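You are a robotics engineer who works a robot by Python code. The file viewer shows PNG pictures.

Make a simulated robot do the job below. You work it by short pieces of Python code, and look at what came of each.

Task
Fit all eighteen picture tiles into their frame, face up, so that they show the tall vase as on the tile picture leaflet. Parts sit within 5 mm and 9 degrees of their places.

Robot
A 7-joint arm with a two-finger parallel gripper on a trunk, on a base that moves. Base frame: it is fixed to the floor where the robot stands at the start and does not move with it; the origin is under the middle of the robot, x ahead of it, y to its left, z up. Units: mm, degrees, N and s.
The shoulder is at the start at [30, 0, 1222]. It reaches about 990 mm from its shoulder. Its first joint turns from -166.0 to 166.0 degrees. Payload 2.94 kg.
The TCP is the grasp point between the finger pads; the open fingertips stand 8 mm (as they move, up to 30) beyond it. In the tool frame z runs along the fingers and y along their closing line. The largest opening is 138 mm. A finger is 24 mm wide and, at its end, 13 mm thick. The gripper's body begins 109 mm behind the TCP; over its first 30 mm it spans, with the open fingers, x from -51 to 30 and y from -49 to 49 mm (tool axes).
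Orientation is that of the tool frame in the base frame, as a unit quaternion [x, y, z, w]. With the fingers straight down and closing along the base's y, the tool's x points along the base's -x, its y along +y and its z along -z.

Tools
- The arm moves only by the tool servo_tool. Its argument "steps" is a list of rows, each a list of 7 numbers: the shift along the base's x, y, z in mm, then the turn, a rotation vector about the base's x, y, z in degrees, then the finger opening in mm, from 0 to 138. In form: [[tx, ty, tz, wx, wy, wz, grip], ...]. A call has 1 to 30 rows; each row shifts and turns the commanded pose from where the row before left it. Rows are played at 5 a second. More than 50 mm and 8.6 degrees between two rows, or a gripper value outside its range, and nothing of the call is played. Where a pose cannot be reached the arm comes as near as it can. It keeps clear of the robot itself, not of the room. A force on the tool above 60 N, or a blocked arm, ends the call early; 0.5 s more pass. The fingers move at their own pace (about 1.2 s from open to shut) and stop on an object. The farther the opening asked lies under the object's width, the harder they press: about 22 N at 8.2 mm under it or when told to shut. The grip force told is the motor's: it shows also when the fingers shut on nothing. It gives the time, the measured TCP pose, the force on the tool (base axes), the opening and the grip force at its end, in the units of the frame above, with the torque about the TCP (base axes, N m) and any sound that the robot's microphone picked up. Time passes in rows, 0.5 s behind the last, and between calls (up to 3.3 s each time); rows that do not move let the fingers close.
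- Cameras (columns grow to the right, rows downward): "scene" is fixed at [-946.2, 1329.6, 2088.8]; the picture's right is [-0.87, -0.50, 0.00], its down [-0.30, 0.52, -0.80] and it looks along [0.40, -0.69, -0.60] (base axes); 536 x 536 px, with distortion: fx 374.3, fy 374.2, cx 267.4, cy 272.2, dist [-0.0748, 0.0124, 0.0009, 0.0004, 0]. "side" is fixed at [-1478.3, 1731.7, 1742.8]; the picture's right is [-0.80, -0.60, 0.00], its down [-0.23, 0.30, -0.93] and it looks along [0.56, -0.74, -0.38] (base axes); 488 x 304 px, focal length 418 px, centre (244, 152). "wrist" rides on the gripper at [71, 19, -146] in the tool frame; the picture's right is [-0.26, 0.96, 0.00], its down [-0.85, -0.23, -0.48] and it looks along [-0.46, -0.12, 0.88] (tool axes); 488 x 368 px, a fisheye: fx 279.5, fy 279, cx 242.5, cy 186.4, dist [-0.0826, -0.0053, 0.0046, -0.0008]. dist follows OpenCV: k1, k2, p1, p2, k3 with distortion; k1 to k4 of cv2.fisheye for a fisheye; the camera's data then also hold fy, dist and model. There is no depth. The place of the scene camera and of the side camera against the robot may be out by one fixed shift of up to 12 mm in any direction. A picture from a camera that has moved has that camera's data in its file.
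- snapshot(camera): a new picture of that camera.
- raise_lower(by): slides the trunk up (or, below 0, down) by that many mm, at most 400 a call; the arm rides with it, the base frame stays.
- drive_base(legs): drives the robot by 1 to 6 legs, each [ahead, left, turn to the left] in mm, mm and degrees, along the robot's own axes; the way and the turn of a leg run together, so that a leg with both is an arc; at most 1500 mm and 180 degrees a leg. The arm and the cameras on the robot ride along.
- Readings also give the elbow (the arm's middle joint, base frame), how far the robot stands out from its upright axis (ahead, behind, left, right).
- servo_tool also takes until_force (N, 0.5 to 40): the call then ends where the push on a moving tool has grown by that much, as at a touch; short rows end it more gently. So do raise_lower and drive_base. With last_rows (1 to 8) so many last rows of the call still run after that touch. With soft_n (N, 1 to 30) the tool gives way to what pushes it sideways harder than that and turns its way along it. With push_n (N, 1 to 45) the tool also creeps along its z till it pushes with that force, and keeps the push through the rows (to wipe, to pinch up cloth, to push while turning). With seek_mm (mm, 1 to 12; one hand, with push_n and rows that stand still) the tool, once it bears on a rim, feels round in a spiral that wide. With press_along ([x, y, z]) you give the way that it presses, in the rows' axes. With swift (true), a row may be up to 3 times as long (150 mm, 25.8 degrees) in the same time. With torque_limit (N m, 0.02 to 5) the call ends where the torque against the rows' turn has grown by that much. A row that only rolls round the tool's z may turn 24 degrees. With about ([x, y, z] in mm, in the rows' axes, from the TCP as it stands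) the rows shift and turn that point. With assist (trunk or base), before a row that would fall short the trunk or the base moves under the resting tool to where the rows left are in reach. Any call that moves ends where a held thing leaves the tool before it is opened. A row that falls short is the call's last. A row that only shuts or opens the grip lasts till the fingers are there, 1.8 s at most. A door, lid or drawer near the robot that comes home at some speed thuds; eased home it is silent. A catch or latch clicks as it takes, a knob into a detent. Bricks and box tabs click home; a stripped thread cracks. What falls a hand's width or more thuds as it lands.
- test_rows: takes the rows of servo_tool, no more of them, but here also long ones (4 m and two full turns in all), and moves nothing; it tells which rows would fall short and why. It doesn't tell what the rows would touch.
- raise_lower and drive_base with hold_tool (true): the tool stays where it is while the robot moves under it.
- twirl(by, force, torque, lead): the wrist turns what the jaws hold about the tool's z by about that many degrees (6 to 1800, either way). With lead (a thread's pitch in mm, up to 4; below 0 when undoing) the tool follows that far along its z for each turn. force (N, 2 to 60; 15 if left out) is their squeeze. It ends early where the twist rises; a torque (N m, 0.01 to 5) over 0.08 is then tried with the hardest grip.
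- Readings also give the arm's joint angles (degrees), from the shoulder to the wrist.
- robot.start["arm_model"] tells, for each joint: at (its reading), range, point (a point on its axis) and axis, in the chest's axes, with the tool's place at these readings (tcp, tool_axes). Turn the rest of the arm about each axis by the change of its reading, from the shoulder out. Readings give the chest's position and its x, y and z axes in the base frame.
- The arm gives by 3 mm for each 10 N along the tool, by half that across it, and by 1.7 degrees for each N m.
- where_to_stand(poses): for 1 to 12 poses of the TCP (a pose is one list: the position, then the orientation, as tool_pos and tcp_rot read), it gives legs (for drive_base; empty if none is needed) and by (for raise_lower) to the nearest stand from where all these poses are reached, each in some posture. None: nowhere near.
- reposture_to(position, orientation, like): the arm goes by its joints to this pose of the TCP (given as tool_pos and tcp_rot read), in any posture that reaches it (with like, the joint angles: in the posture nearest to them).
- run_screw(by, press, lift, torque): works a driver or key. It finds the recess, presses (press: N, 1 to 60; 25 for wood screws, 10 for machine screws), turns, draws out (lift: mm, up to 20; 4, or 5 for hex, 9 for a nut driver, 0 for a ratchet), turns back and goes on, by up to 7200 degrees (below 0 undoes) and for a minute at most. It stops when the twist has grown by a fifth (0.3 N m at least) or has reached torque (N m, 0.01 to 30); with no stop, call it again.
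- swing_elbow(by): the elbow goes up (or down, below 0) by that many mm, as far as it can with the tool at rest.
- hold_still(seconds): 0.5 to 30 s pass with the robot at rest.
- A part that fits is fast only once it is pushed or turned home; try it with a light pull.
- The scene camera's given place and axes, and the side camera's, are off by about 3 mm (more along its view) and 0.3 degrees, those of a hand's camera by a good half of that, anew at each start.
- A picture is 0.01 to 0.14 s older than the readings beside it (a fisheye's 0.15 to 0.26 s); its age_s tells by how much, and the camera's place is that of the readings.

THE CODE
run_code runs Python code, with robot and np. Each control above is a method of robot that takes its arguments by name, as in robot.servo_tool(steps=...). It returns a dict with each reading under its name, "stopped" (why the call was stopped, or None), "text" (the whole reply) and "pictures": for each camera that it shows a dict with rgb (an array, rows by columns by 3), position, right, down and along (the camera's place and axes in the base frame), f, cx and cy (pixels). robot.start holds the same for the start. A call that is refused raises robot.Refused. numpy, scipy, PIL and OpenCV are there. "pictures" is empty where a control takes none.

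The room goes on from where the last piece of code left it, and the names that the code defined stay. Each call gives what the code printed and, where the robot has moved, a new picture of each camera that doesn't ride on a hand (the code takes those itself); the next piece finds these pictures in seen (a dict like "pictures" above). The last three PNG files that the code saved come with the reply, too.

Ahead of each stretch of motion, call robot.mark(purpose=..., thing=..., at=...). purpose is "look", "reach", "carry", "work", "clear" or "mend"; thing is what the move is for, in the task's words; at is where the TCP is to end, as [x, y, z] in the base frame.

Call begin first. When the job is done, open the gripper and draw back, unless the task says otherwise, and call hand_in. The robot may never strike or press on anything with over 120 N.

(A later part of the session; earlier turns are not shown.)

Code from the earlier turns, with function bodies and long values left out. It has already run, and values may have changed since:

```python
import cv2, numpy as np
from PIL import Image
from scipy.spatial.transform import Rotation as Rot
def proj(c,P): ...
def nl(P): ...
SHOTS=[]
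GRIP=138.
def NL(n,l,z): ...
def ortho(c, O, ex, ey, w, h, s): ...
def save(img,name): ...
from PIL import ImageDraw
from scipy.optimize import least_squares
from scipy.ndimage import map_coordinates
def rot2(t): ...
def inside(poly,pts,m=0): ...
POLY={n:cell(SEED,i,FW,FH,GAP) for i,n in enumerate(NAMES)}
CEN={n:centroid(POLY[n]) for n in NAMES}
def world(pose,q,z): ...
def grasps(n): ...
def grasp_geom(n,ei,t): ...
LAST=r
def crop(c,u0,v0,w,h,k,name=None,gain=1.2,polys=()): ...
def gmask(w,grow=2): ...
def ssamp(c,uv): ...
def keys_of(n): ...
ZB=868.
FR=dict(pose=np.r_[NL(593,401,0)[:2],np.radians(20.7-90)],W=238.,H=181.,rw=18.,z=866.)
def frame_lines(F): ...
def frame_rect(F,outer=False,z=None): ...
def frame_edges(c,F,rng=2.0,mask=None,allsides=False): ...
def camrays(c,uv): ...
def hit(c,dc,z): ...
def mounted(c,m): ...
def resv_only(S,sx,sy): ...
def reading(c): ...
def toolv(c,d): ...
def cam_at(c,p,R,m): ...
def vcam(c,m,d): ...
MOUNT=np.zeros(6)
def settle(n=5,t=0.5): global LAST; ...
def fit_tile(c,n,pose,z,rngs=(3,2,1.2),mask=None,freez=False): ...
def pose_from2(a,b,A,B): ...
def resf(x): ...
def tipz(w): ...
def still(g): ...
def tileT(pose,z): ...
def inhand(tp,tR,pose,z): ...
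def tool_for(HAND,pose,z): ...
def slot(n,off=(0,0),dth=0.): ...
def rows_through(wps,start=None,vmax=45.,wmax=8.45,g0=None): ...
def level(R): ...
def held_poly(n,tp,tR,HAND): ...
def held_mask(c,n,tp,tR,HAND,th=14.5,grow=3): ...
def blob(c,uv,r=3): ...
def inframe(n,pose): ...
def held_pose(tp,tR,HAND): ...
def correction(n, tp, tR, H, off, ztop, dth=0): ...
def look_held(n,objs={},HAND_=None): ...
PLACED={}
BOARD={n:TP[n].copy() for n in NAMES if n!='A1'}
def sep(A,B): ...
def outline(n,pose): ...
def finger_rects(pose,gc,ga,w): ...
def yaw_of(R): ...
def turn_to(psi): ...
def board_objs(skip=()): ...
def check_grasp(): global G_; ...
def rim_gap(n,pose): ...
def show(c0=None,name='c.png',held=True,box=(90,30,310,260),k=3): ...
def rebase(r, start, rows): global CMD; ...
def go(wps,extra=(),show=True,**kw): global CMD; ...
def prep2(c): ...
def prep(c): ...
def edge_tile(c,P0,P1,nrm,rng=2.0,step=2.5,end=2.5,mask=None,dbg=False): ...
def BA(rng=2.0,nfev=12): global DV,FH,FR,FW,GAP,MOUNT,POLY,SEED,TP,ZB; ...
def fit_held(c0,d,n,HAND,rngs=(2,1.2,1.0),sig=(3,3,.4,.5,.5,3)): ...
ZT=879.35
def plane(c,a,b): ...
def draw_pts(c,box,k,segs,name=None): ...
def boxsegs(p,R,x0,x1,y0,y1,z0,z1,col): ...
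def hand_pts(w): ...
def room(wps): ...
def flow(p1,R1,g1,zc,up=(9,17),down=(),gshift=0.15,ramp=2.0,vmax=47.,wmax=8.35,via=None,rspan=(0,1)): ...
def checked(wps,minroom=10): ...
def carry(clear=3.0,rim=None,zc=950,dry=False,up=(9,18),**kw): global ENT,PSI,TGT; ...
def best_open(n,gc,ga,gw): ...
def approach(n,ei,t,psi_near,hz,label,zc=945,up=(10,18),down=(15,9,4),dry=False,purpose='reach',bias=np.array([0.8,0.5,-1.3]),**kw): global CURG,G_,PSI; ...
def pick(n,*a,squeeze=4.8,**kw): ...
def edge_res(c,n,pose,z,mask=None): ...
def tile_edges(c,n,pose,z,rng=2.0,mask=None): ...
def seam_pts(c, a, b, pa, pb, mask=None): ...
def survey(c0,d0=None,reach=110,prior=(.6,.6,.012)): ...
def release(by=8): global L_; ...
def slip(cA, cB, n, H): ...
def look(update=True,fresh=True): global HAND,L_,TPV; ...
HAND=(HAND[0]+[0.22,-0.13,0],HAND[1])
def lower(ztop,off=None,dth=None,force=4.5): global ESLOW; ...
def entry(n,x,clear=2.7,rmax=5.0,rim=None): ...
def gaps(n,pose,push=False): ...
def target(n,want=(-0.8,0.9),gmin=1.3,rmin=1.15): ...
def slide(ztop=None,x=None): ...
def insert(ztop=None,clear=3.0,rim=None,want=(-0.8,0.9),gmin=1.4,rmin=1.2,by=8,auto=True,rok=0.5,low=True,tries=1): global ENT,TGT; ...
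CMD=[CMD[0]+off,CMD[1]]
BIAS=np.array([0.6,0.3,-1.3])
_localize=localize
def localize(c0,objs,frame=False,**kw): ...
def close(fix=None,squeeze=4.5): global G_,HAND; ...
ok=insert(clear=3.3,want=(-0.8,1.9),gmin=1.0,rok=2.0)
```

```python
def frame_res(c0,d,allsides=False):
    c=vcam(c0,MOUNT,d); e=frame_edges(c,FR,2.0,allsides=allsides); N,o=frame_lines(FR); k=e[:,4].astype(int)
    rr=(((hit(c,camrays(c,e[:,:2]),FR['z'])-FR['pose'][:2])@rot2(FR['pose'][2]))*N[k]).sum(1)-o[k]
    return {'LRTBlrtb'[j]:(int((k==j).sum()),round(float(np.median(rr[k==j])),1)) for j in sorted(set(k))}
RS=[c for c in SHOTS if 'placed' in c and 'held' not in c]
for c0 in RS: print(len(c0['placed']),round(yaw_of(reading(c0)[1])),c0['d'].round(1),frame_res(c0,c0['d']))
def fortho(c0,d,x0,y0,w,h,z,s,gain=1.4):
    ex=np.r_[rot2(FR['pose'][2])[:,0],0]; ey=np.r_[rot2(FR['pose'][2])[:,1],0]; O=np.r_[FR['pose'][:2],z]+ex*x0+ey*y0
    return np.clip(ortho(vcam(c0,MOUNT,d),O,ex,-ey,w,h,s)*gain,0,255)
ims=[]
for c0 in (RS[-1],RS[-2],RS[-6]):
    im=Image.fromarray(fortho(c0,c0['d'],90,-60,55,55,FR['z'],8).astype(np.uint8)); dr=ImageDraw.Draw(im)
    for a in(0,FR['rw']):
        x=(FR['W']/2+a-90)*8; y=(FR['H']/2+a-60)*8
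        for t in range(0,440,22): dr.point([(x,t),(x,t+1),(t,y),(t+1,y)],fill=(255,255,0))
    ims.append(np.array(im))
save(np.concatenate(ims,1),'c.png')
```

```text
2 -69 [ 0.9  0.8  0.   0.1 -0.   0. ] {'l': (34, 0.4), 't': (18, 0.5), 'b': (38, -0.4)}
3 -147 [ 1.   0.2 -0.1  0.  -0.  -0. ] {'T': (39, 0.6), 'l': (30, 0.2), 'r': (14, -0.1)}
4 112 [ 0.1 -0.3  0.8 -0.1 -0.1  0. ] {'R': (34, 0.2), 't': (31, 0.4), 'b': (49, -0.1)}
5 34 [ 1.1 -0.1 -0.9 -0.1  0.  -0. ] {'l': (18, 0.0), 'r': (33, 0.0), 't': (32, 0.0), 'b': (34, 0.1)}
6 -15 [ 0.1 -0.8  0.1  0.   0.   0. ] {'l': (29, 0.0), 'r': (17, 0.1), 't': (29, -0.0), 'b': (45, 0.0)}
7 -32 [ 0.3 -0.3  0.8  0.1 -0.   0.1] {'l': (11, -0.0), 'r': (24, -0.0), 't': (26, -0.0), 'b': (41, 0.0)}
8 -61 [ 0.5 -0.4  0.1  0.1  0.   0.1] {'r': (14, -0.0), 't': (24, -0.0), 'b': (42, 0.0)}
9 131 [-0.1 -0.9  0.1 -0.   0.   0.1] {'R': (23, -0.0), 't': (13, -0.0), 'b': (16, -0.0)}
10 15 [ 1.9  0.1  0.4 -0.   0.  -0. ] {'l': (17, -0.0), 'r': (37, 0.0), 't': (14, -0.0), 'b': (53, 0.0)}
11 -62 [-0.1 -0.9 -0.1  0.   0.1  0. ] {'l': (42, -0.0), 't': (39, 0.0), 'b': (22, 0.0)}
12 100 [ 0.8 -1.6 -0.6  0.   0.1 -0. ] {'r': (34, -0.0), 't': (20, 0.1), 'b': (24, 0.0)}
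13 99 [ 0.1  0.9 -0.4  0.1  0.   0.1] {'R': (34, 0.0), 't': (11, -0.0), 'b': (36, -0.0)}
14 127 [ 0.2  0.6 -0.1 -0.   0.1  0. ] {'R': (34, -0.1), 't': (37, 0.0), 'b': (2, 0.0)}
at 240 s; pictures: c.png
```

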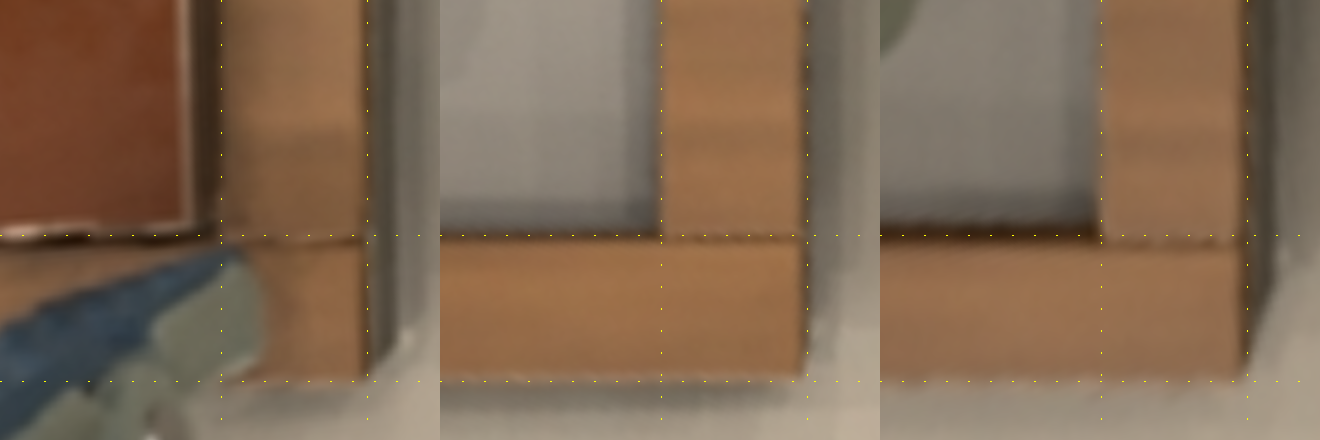

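```python
for n,cs in dict(D4=[(0,7),(1,-8),(3,-12),(4,12)],D3=[(0,-1),(2,6),(3,-6),(1,0)],D2=[(0,-9),(4,6)],D1=[(0,-2),(2,10),(1,13)]).items():
    for ei,t in cs:
        gc,ga,gw=grasp_geom(n,ei,t); ps=(np.degrees(ga+BOARD[n][2])-90+90)%180-90; print(n,ei,t,round(gw,1),np.round(best_open(n,gc,ga,gw+.85),1),round(ps),nl(world(BOARD[n],gc[None],0)[0]).round())
print(LAST['robot x, y, heading'],nl(np.r_[LAST['robot x, y, heading'][:2],0]))
```

```text
D4 0 7 48.0 [ 7.  -3.  -6.5] -76 [ 805. -175.]
D4 1 -8 54.1 [13.   0.   6.5] 28 [ 818. -185.]
D4 3 -12 51.8 [14.  -3.  -8.2] -51 [ 808. -170.]
D4 4 12 55.8 [13.   0.   6.5] 12 [ 821. -183.]
D3 0 -1 49.0 [13.   0.   6.5] 5 [ 516. -204.]
D3 2 6 53.6 [13.   0.   6.5] -27 [ 522. -202.]
D3 3 -6 54.6 [13.   0.   6.5] 41 [ 509. -198.]
D3 1 0 49.7 [13.   0.   6.5] -87 [ 515. -199.]
D2 0 -9 45.4 [13.   0.   6.5] -65 [496.  81.]
D2 4 6 50.6 [13.   0.   6.5] 8 [507.  94.]
D1 0 -2 47.4 [ 7.  -3.  -6.2] -65 [ 862. -176.]
D1 2 10 47.5 [ 7.   3.  -7.8] -68 [ 861. -168.]
D1 1 13 45.0 [13.   0.   6.5] 8 [ 875. -179.]
[119.7, 114.1, 18.8] [150.92  67.6 ]
at 240 s; pictures: none, as the robot has not moved
```

```python
CURG_next=dict(place_yaw=215)
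if pick('D4',1,-8,28,25.0,'plate tile (bottom row, fourth)',via=[NL(600,60,0)],bias=np.array([1.5,0.6,-1.8])):
    CURG['place_yaw']=215
    crop(vcam(G_,MOUNT,G_['d']),130,70,230,180,3,'d.png',gain=1.6,polys=[(held_poly('D4',*toolv(G_,G_['d']),HAND),(0,255,255))])
    if carry(clear=3.2): show()
```

```text
D4 grasp [832.77  98.59 894.06] yaw 28.4 w 55.0 open 68.0 shift 0.0 finger room 6.5
   rows 20 room to leaflet, shelves, wall [ 98. 256.  77.] every row is in reach
   t 244.4 J [25.0, 75.2, 11.3, 40.4, -11.9, 65.2, -26.6] off [-0.47 -0.29  0.04] F [-0.7, 0.5, -0.5] w 67.7 chest z 1220.4
   loc [-0.81 -1.27 -0.64  0.    0.05 -0.14] (95, 0.42) error in tool axes [ 0.09 -1.05  2.1 ] tool-cmd [-1.08 -1.56 -0.3 ] [0.18 0.04 0.08] tile [ 1.24 -0.4   0.04] 867.4 (48, 0.16, 5) F [0.02, 0.21, -0.25]
D4 closed: w 55.2 (model 55.0) force 10.7 F [0.19, -0.33, 0.33] landmarks (43, 0.47) tile moved [0.53 0.1 ] 2.2 z 868.3 (48, 0.22, 5) in hand [ 8.52  3.5  26.52]
D4 target [-0.84  0.86 -0.  ] entry [-2.37 -0.43] hover [364.45 499.24 923.67] yaw 213.1
   rows 28 room to leaflet, shelves, wall [ 67. 208.  78.] every row is in reach
   t 252.9 J [-1.6, 48.9, 48.7, 116.1, -56.3, 42.5, -107.9] off [-0.75 -0.74 -1.37] F [-0.1, 0.5, -1.6] w 55.2 chest z 1220.6
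   in frame [-1.76 -1.6   0.18] top 897.5 tool z 924.0 gaps {'C3': 4.8, 'C4': 4.2, 'D5': 3.8} rim [-0.4] | hand [ 0.2  0.1 -0.1] (104, 5, 0.22) moved {} err [-0.9 -1.   0.4] loc [-0.2 -0.2  1.4] F [-0.19, -0.14, -0.38]
at 253 s; pictures: scene, side, d.png, c.png
```

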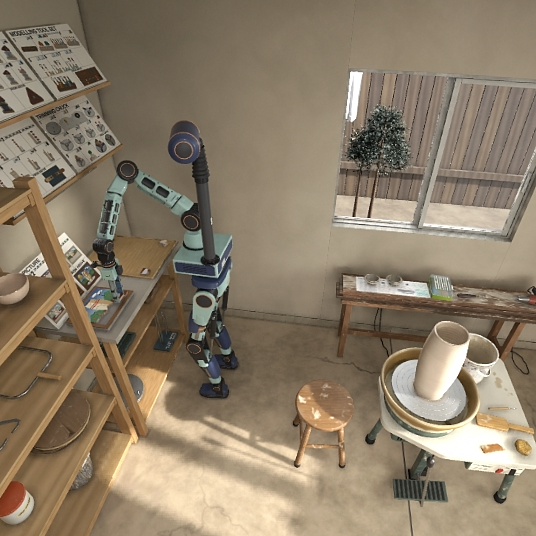

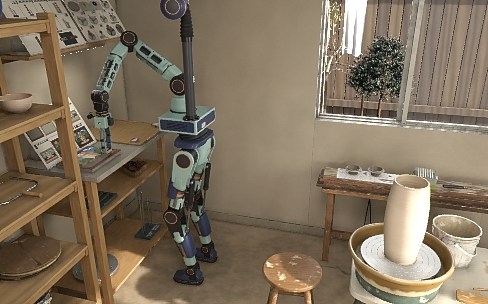

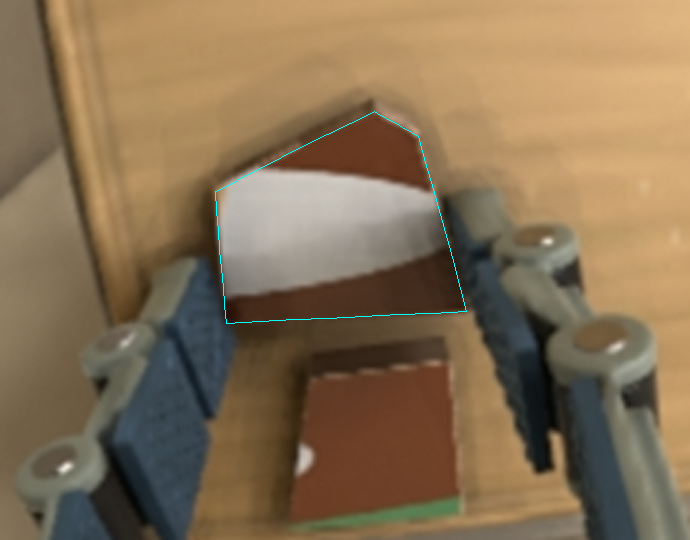

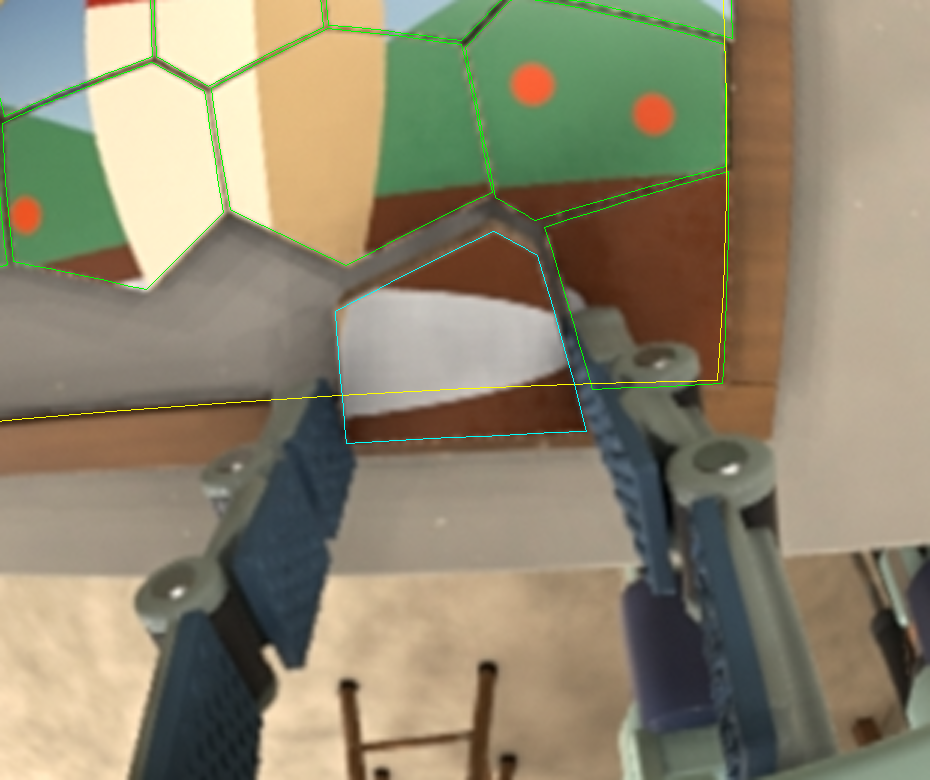

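```python
for c0 in (G_,L_): print(fit_held(c0,c0['d'],'D4',HAND,rngs=(2,1.2),sig=(3,3,3,.2,.2,3))[1:])
print({m:inframe(m,p).round(1).tolist() for m,p in PLACED.items() if m[0] in 'CD'})
PUSH={'C4':(-1.3,1.3)}; print(target('D4',(-0.4,1.6),1.1)); PUSH={}
```

```text
(array([-0.18, -0.03,  0.23, -0.02, -0.02,  0.02]), (84, 5, 0.18))
(array([-0.24, -0.06,  0.97, -0.01, -0.01, -0.1 ]), (103, 5, 0.19))
{'C1': [-0.9, 0.7, 1.2], 'C2': [-0.2, 1.5, 0.2], 'C3': [-0.4, 2.2, 0.1], 'C4': [-1.5, 0.9, -0.2], 'D5': [-0.2, 1.3, 1.1]}
[-0.4  1.6  0. ]
at 253 s; pictures: none, as the robot has not moved
```

```python
HAND=fit_held(L_,L_['d'],'D4',(HAND[0]+[0,0,0.5],HAND[1]),sig=(2,2,.01,.01,.01,2))[0]; print(HAND[0])
ESLOW=np.array([-0.3,-0.3]); PUSH={'C4':(-1.3,1.3)}
ok=insert(ztop=885.2,clear=3.2,want=(-0.4,1.7),gmin=1.0,rok=2.0); show(held=not ok); PUSH={}
```

```text
[ 8.57  3.52 27.03]
target [-0.4  1.7  0. ] entry [-2.17 -0.41] top 885.2
   in frame [-2.12  0.03  0.28] top 885.9 tool z 912.9 gaps {'C3': 3.2, 'C4': 3.1, 'D5': 3.8} rim [1.2] | hand [0. 0. 0.] (103, 5, 0.23) moved {} err [-0.2 -0.6  1. ] loc [ 0.5 -0.   0.2] F [-0.22, 0.26, -1.0]
   in frame [-1.37  1.89 -0.19] top 885.8 tool z 912.9 gaps {'C3': 1.7, 'C4': 1.4, 'D5': 2.4} rim [3.1] | hand [-0.1  0.  -0.2] (102, 5, 0.22) moved {} err [-0.4  0.4  1. ] loc [ 0.1 -1.3  0.3] F [0.29, -0.02, -0.77]
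D4 let go from [-1.37  1.89 -0.19] drop 6.4 -> in frame [-0.99  1.17 -0.17] free z 881.7 (30, 0.16, 2) gaps {'C3': 2.5, 'C4': 1.9, 'D5': 2.1} rim [2.4] neighbours moved {} F [0.21, -0.2, -0.25]
at 258 s; pictures: scene, side, c.png
```

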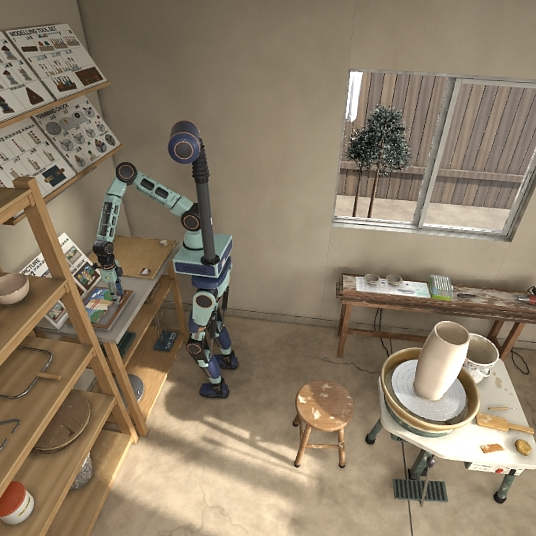

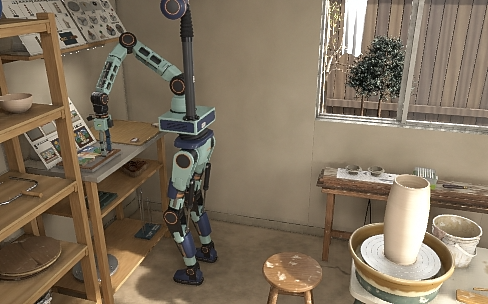

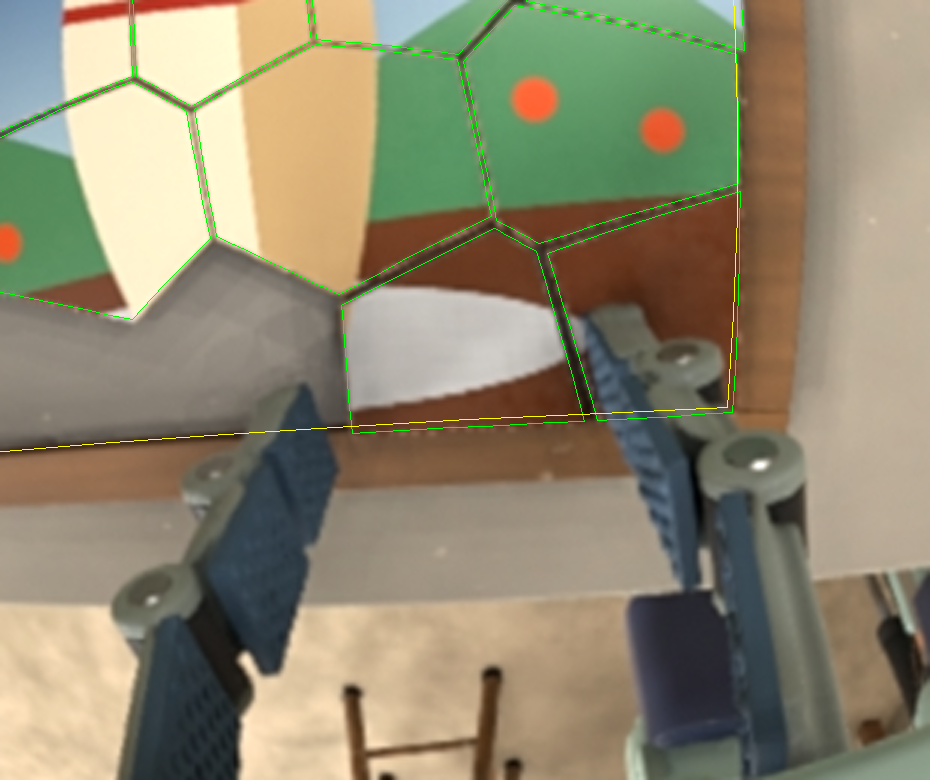

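```python
c=vcam(L_,MOUNT,L_['d'])
im=crop(c,185,90,165,105,8,gain=1.8); dr=ImageDraw.Draw(im)
for m in ('D4','D5'):
  Q=world(PLACED[m],POLY[m]-CEN[m],ZT)
  for i in range(len(Q)):
    for x in proj(c,np.linspace(Q[i],Q[(i+1)%len(Q)],7)):
        x=(x-[185,90]+.5)*8-.5; dr.ellipse([x[0]-1.5,x[1]-1.5,x[0]+1.5,x[1]+1.5],fill=(0,255,0))
im.save('c.png')
Lh=[c0 for c0 in SHOTS if c0.get('held')=='D4'][-1]
print('move of the print on release',slip(Lh,L_,'D4',(HAND[0]+[0,0,0],HAND[1])) is not None)
def moved(cA,cB,n,H,x0):
    pl=POLY[n]-CEN[n]; xs,ys=np.meshgrid(np.arange(-40,40,.6),np.arange(-40,40,.6)); q=np.c_[xs.ravel(),ys.ravel()]; q=q[inside(pl,q,1.5)]
    ca=cam_at(cA,np.zeros(3),Rot.identity(),MOUNT)
    def feat(c):
        f=np.log(c['rgb'].astype(np.float64)+12); return cv2.GaussianBlur(f,(0,0),0.8)-cv2.GaussianBlur(f,(0,0),1.8)
    fa,fb=feat(cA),feat(cB); q3=np.c_[q,np.zeros(len(q))]; sm=lambda f,uv:np.stack([map_coordinates(f[...,k],[uv[:,1],uv[:,0]],order=1) for k in range(3)],1)
    a=sm(fa,proj(ca,H[0]+H[1].apply(q3)))
    def res(x):
        b=sm(fb,proj(ca,H[0]+x[:3]+(Rot.from_rotvec(x[3:],degrees=True)*H[1]).apply(q3))); return np.r_[(b-a).ravel()/0.04,(x-x0)/np.array([3,3,3,5,5,5])]
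    s=least_squares(res,x0+1e-4,loss='soft_l1'); return s.x,s.cost
for x0 in ([-.7,0,6.4,0,0,0],[-.7,0,4.6,0,4,0],[-.7,0,4.6,0,-4,0]): print(moved(Lh,L_,'D4',HAND,np.array(x0,float)))
```

```text
move of the print on release True
(array([-2.32, -0.26,  9.92, -5.08, -3.64, -2.12]), np.float64(646.9490501953122))
(array([-2.32, -0.26,  9.91, -5.08, -3.63, -2.12]), np.float64(648.0323921779907))
(array([-2.32, -0.26,  9.93, -5.08, -3.65, -2.12]), np.float64(647.2083388460562))
at 258 s; pictures: c.png
```

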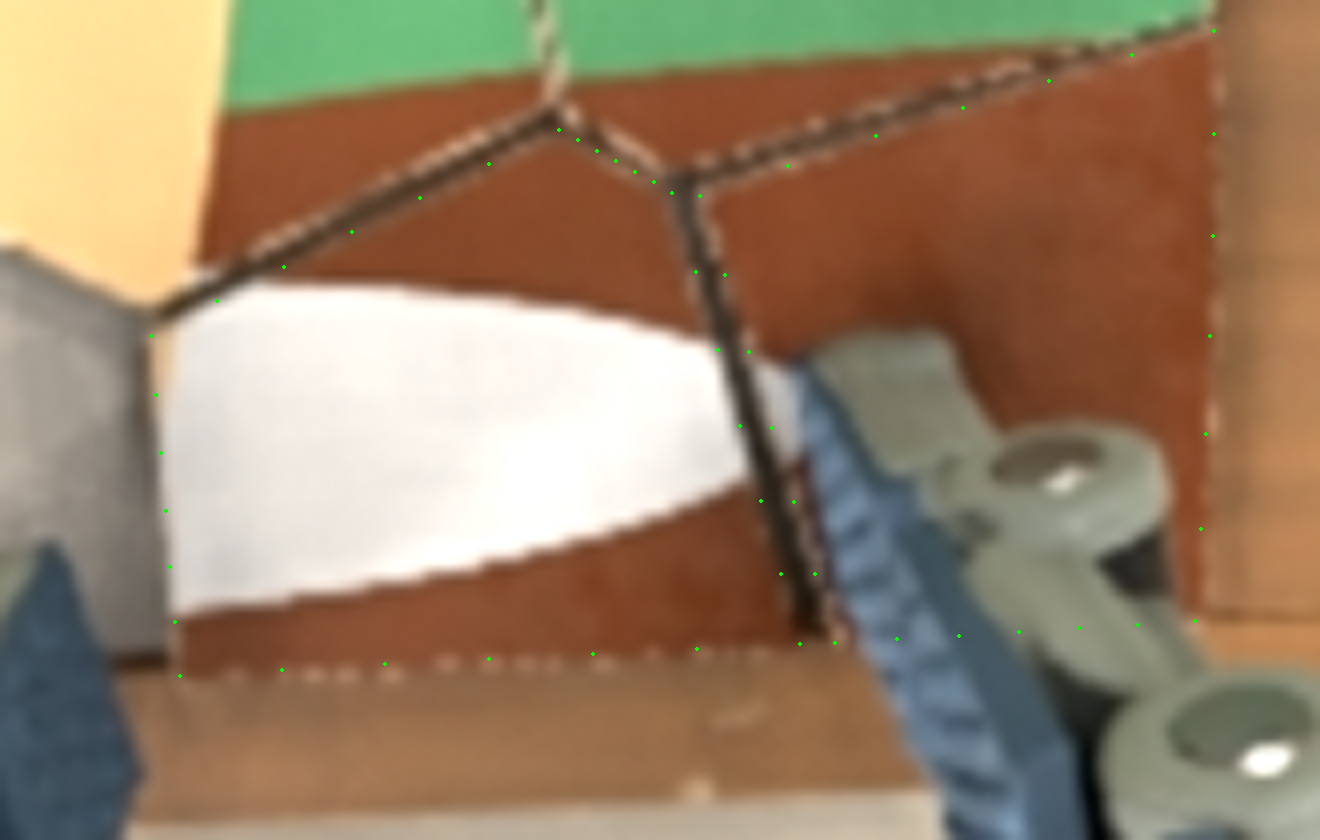

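```python
if pick('D3',1,6,93,24.8,'vase-foot tile (bottom row, middle)',bias=np.array([0.8,0.5,-1.0]),squeeze=4.5):
    crop(vcam(G_,MOUNT,G_['d']),130,70,230,180,3,'d.png',gain=1.4,polys=[(held_poly('D3',*toolv(G_,G_['d']),HAND),(0,255,255))])
    if carry(clear=3.2):
        show()
        for c0 in (G_,L_): print(fit_held(c0,c0['d'],'D3',HAND,rngs=(2,1.2),sig=(3,3,3,.2,.2,3))[1:])
```

```text
D3 grasp [552.58 -21.37 893.86] yaw 92.9 w 50.5 open 63.0 shift 0.0 finger room 6.5
   rows 21 room to leaflet, shelves, wall [170. 204. 343.] every row is in reach
   t 262.1 J [55.5, 42.5, 20.1, 115.8, -30.6, 26.9, -86.5] off [-0.48 -0.23  1.54] F [0.7, 0.4, -0.7] w 63.1 chest z 1220.6
   loc [-0.65  0.72 -0.57 -0.03  0.06 -0.06] (88, 0.19) error in tool axes [-1.11  0.37 -0.07] tool-cmd [-1.23  0.59  1.07] [ 0.06  0.09 -0.19] tile [-0.   -0.25  0.  ] 869.6 (55, 0.15, 5) F [0.22, -0.45, -0.41]
D3 closed: w 50.3 (model 50.5) force 11.1 F [-0.05, 0.25, 0.13] landmarks (30, 0.26) tile moved [-0.34 -0.07] -0.0 z 869.5 (45, 0.13, 5) in hand [-4.91 -0.49 24.81]
D3 target [-0.8  0.9  0. ] entry [-2.55 -2.13] hover [358.2  552.62 921.96] yaw 198.9
   rows 20 room to leaflet, shelves, wall [160. 156. 336.] every row is in reach
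   t 268.6 J [-10.2, 51.7, 45.4, 106.3, -51.4, 45.6, -96.3] off [2.9  1.08 0.74] F [-0.2, 0.0, -0.5] w 50.3 chest z 1218.9
   in frame [-1.86  0.14 -0.01] top 897.3 tool z 922.1 gaps {'C2': 1.9, 'C3': 4.4, 'D4': 2.6} rim [1.5] | hand [ 0.1 -0.   0.4] (84, 5, 0.18) moved {'D5': [0.2, 0.4, 0.2]} err [2.3 0.3 0.2] loc [-0.7 -0.8 -0.1] F [0.3, -0.14, -0.18]
(array([ 0.05,  0.09, -0.38,  0.06, -0.  , -0.32]), (82, 5, 0.16))
(array([-0.36, -0.13,  1.01,  0.03, -0.  ,  0.16]), (85, 5, 0.15))
at 269 s; pictures: scene, side, d.png, c.png
```

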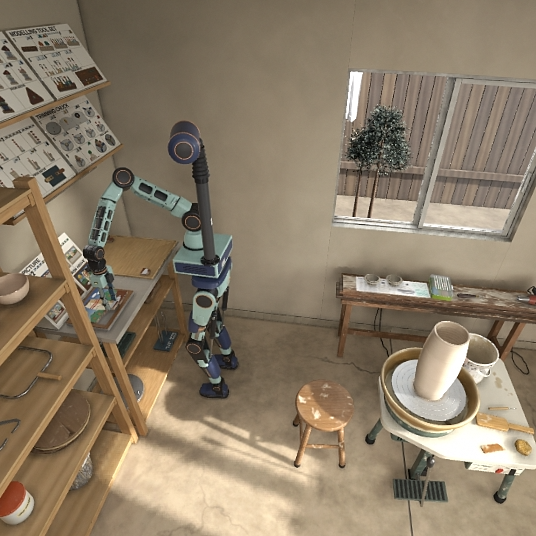

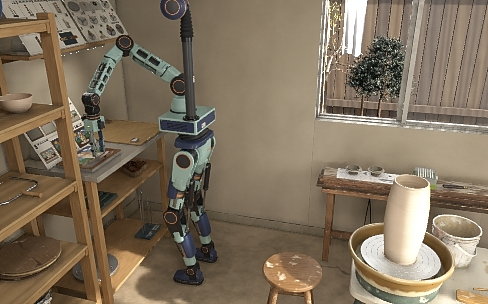

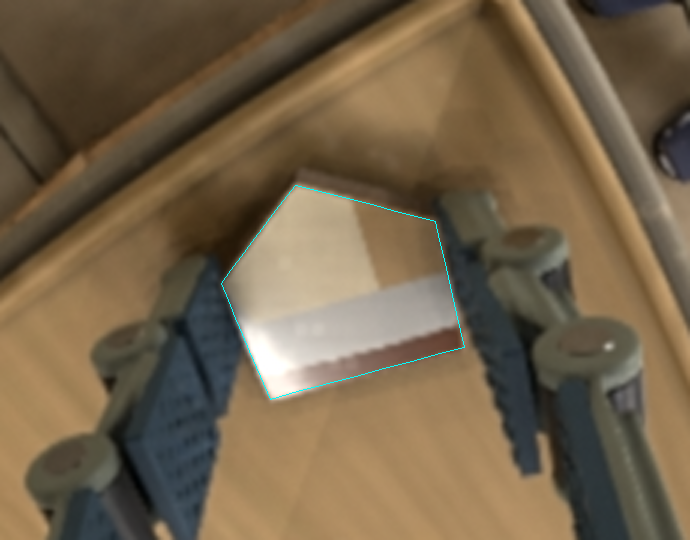

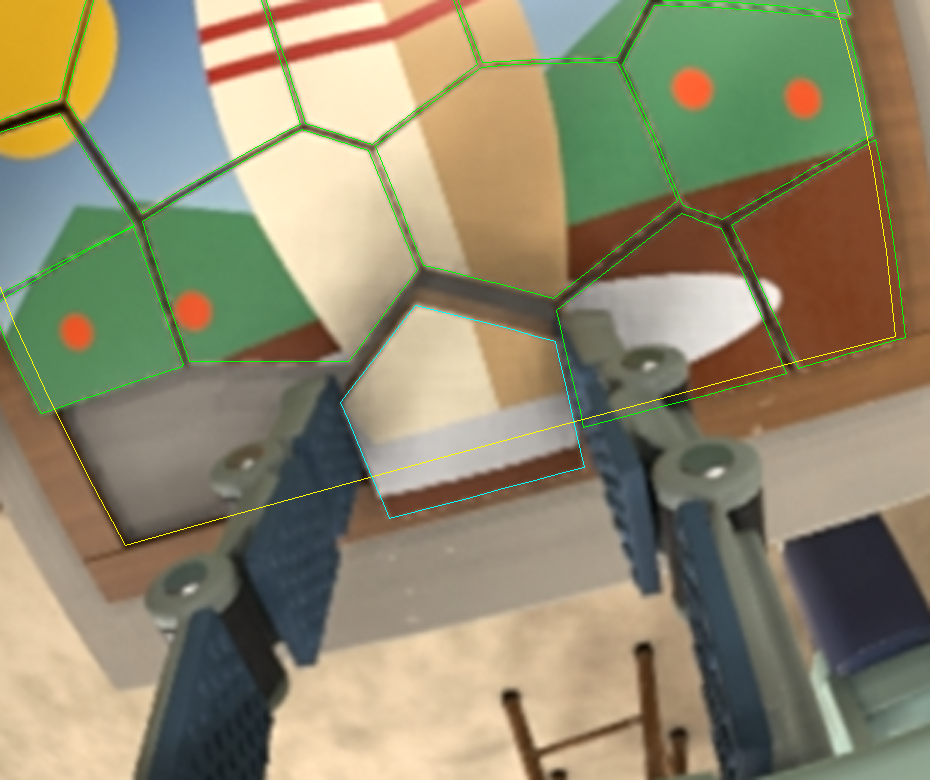

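```python
PUSH={'D4':(-0.4,1.5)}
ok=insert(clear=3.2,want=(0.1,2.0),gmin=1.1,rok=2.0); show(held=not ok); PUSH={}
print({m:inframe(m,p).round(1).tolist() for m,p in PLACED.items() if m[0] in 'CD'})
```

```text
target [0.1 2.  0. ] entry [-2.4  -2.33] top 886.9
   in frame [-2.02 -1.27 -0.04] top 888.1 tool z 912.9 gaps {'C2': 2.7, 'C3': 5.5, 'D4': 2.7} rim [0.0] | hand [ 0.1 -0.1  0.2] (84, 5, 0.15) moved {} err [ 2.3 -0.1  1.4] loc [-0.1 -0.8 -0.1] F [-0.25, -0.07, -0.79]
   in frame [ 0.45  2.56 -0.08] top 887.6 tool z 912.4 gaps {'C2': 1.2, 'C3': 0.9, 'D4': 0.3} rim [3.8] | hand [ 0.1 -0.   0.2] (84, 5, 0.22) moved {} err [ 2.4 -0.4  0.9] loc [-0.6  0.2  0.4] F [0.21, 0.15, -0.2]
D3 let go from [ 0.45  2.56 -0.08] drop 8.3 -> in frame [0.31 2.95 0.02] free z 881.0 (24, 0.14, 2) gaps {'C2': 0.7, 'C3': 0.7, 'D4': 0.5} rim [4.3] neighbours moved {} F [0.07, 0.44, -0.19]
{'C1': [-0.7, 0.5, 1.5], 'C2': [0.0, 1.3, 0.1], 'C3': [-0.2, 2.1, 0.6], 'C4': [-1.2, 1.0, 0.0], 'D5': [0.1, 1.7, 1.4], 'D4': [-1.1, 0.6, 0.2], 'D3': [0.3, 2.9, 0.0]}
at 273 s; pictures: scene, side, c.png
```

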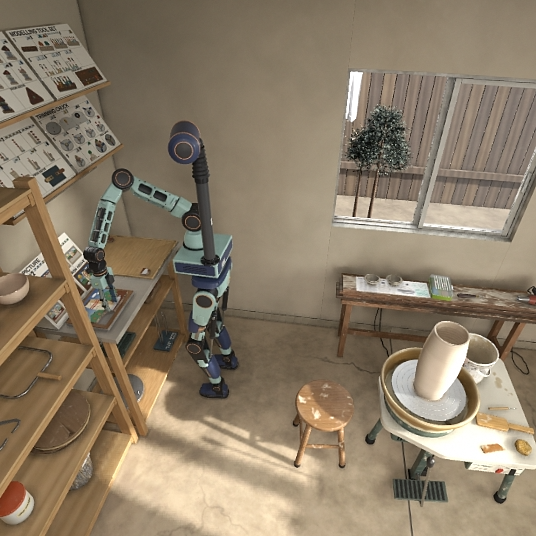

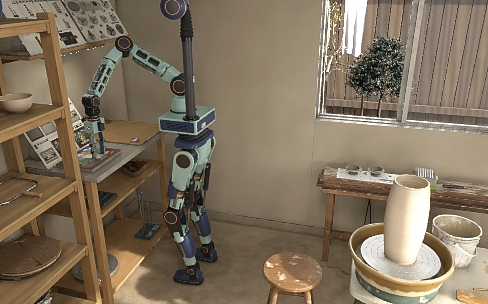

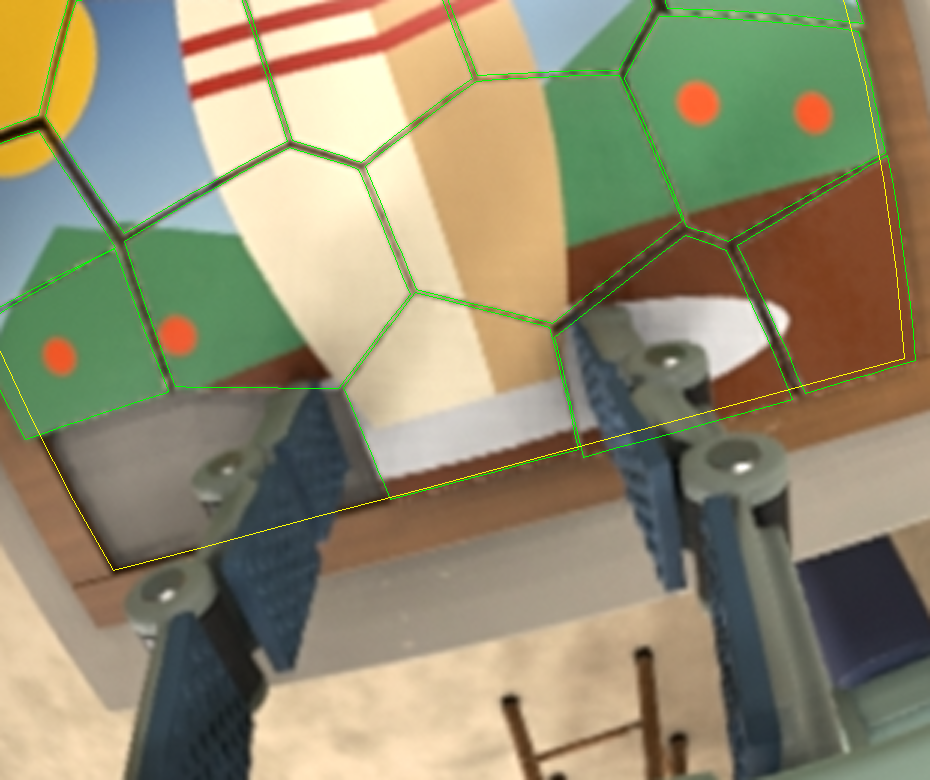

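```python
if pick('D2',4,6,188,24.8,'plate tile (bottom row, second)',bias=np.array([0.3,0.3,-1.0])):
    CURG['place_yaw']=4
    crop(vcam(G_,MOUNT,G_['d']),130,70,230,180,3,'d.png',gain=1.4,polys=[(held_poly('D2',*toolv(G_,G_['d']),HAND),(0,255,255))])
    if carry(clear=3.2):
        show()
        for c0 in (G_,L_): print(fit_held(c0,c0['d'],'D2',HAND,rngs=(2,1.2),sig=(3,3,3,.2,.2,3))[1:])
```

```text
D2 grasp [446.43 258.2  893.86] yaw 188.3 w 51.4 open 64.4 shift 0.0 finger room 6.5
   rows 14 room to leaflet, shelves, wall [157. 157. 333.] every row is in reach
   t 276.3 J [26.7, 39.5, 34.3, 135.0, -63.0, 23.7, -107.3] off [ 0.17 -2.    0.24] F [-0.4, -0.1, 0.3] w 63.8 chest z 1220.7
   loc [-0.18  0.25  0.84 -0.01  0.02 -0.03] (57, 0.11) error in tool axes [-0.02  1.46 -0.48] tool-cmd [-0.11 -1.75  1.48] [-0.24  0.37 -0.  ] tile [-0.16  0.03  0.  ] 868.7 (56, 0.08, 4) F [-0.02, 0.19, -0.13]
D2 closed: w 51.3 (model 51.4) force 9.8 F [0.14, -0.35, -0.14] landmarks (0, 0) tile moved [-0.05 -1.4 ] -0.3 z 868.2 (48, 0.09, 4) in hand [-6.14  4.72 25.77]
D2 target [-0.8  0.9  0. ] entry [-1.48 -0.98] hover [328.7  593.28 922.92] yaw 4.7
   rows 27 room to leaflet, shelves, wall [173. 100. 356.] every row is in reach
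   t 284.0 J [-47.8, 43.0, 2.6, 101.3, -3.0, 35.6, 66.0] off [-0.4  -0.58  0.68] F [0.1, 0.6, 0.9] w 51.3 chest z 1220.7
   in frame [-1.6   0.87 -0.25] top 898.5 tool z 924.3 gaps {'C1': 1.4, 'C2': 2.8, 'D3': 3.6} rim [2.1] | hand [ 0.2 -0.1  0.1] (83, 4, 0.16) moved {} err [1.7 0.7 1.3] loc [2.1 1.3 1.1] F [-0.53, 0.16, -0.11]
(array([-0.14,  0.04,  0.07,  0.01,  0.01, -0.  ]), (85, 4, 0.08))
(array([-0.02, -0.04,  0.3 , -0.02, -0.01,  0.01]), (84, 4, 0.16))
at 284 s; pictures: scene, side, d.png, c.png
```

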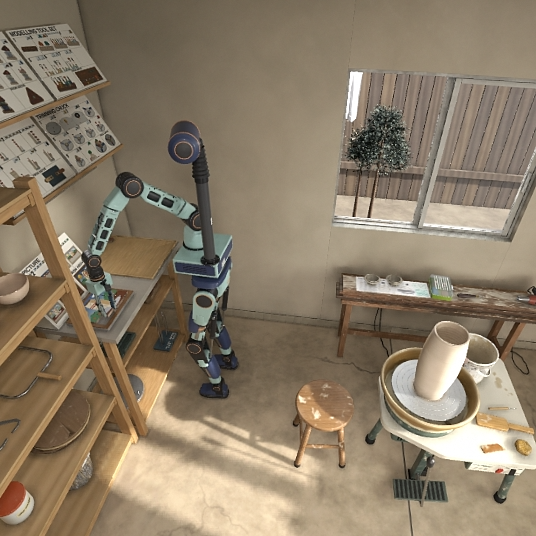

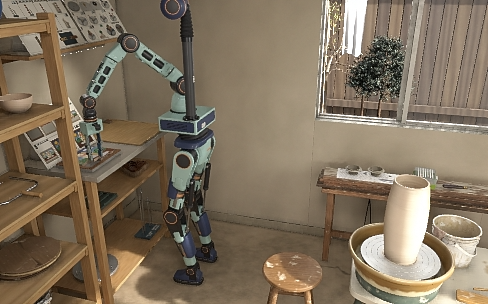

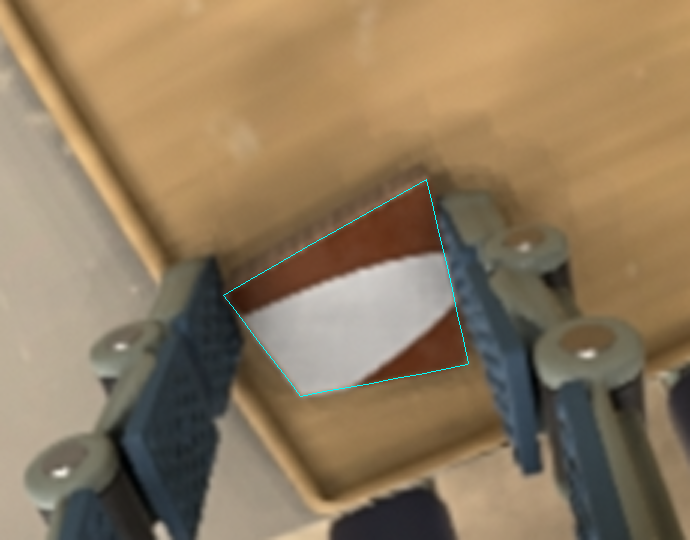

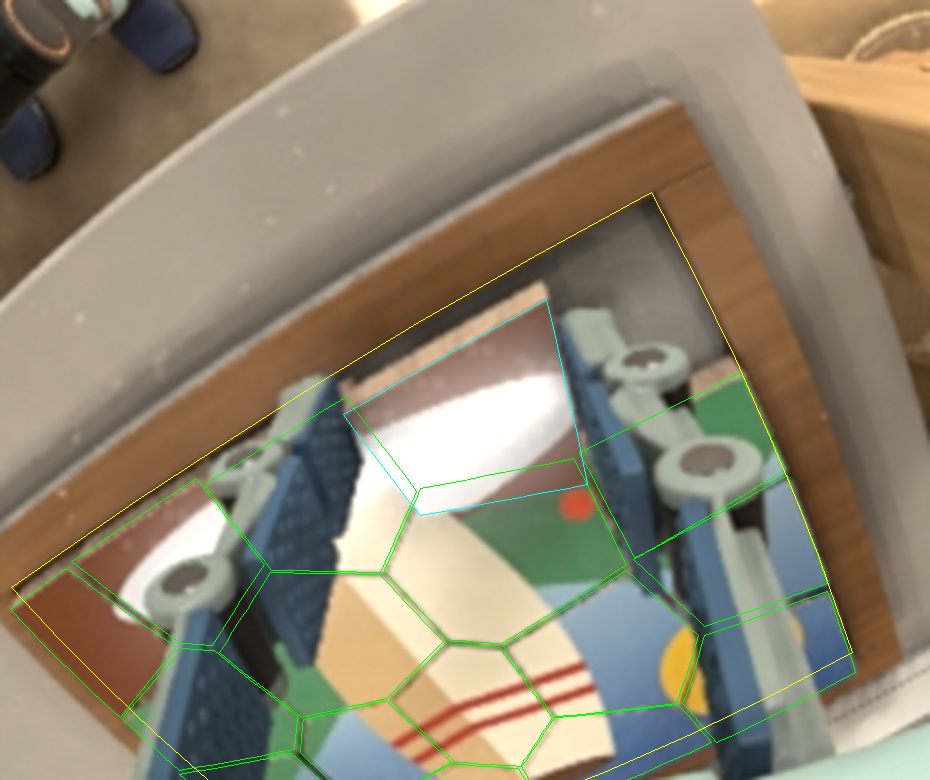

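```python
ESLOW=np.array([1.2,0.3])
ok=insert(clear=3.2,want=(0.8,1.9),gmin=1.1,rok=2.0); show(held=not ok)
print({m:inframe(m,p).round(1).tolist() for m,p in PLACED.items() if m[0] in 'CD'})
```

```text
target [0.8 1.9 0. ] entry [-1.61 -0.97] top 885.9
   in frame [-1.25 -1.09  0.24] top 886.0 tool z 911.8 gaps {'C1': 3.5, 'C2': 4.8, 'D3': 3.2} rim [0.1] | hand [0.2 0.2 0.3] (86, 4, 0.21) moved {} err [1.6 0.1 1.4] loc [ 0.9 -0.4 -0.1] F [-0.05, -0.42, -0.73]
   in frame [0.25 2.33 0.21] top 885.6 tool z 911.3 gaps {'C1': 1.3, 'C2': 1.2, 'D3': 1.6} rim [3.6] | hand [ 0.  -0.   0.2] (89, 4, 0.15) moved {} err [1.2 0.6 0.4] loc [ 1.7 -0.   0.6] F [0.13, 0.07, -0.32]
D2 let go from [0.25 2.33 0.21] drop 6.2 -> in frame [-0.19  2.56  0.06] free z 883.1 (26, 0.27, 2) gaps {'C1': 0.9, 'C2': 0.9, 'D3': 1.6} rim [3.8] neighbours moved {'D3': [-0.5, -0.0, 0.0]} F [0.16, -0.04, 0.22]
{'C1': [-0.7, 0.5, 1.5], 'C2': [-0.5, 1.8, 0.3], 'C3': [-0.4, 2.2, 0.6], 'C4': [-1.2, 1.0, 0.0], 'D5': [0.0, 2.1, 1.4], 'D4': [-1.1, 0.8, 0.3], 'D3': [-0.5, 3.4, 0.1], 'D2': [-0.2, 2.6, 0.1]}
at 289 s; pictures: scene, side, c.png
```

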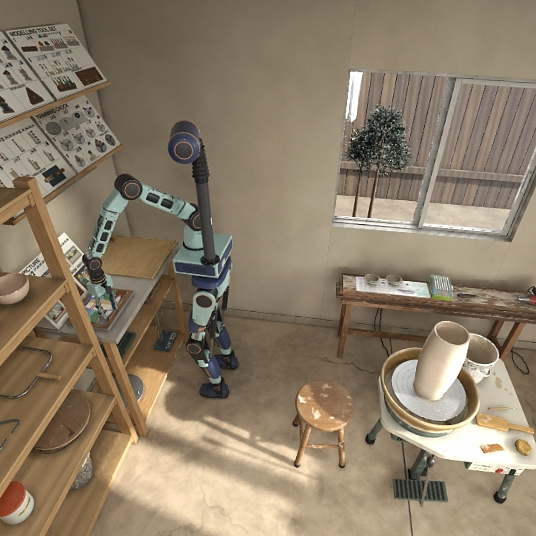

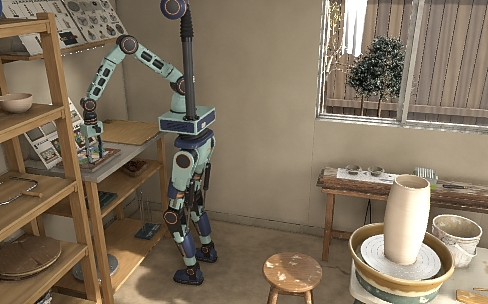

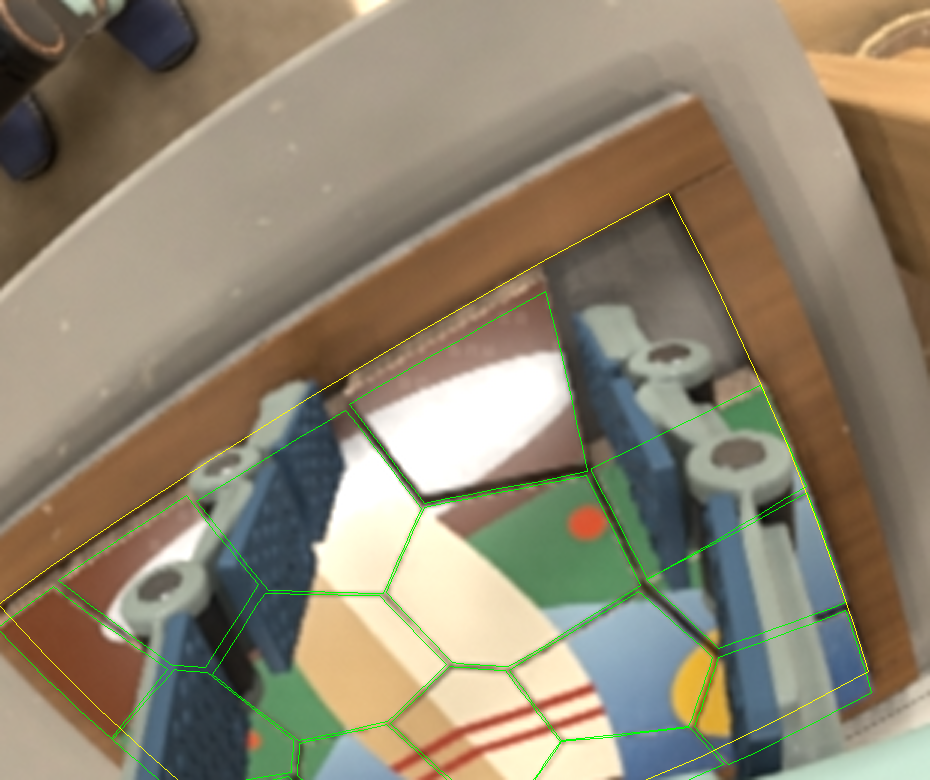

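```python
c=vcam(L_,MOUNT,L_['d'])
def dots(c,box,k,items,gain=1.3):
    im=crop(c,*box,k,gain=gain); dr=ImageDraw.Draw(im)
    for Q,col in items:
      for i in range(len(Q)):
        for x in proj(c,np.linspace(Q[i],Q[(i+1)%len(Q)],7)):
            x=(x-np.array(box[:2])+.5)*k-.5; dr.ellipse([x[0]-1.5,x[1]-1.5,x[0]+1.5,x[1]+1.5],fill=col)
    return im
tile3=lambda m,p:world(p,POLY[m]-CEN[m],ZT)
dots(c,(185,85,165,125),8,[(tile3('D2',slot('D2',(0.2,1.0))),(0,255,0)),(frame_rect(FR),(255,255,0)),(tile3('C2',PLACED['C2']),(0,255,255)),(tile3('C1',PLACED['C1']),(0,255,255))]).save('c.png')
```

```text
at 289 s; pictures: c.png
```

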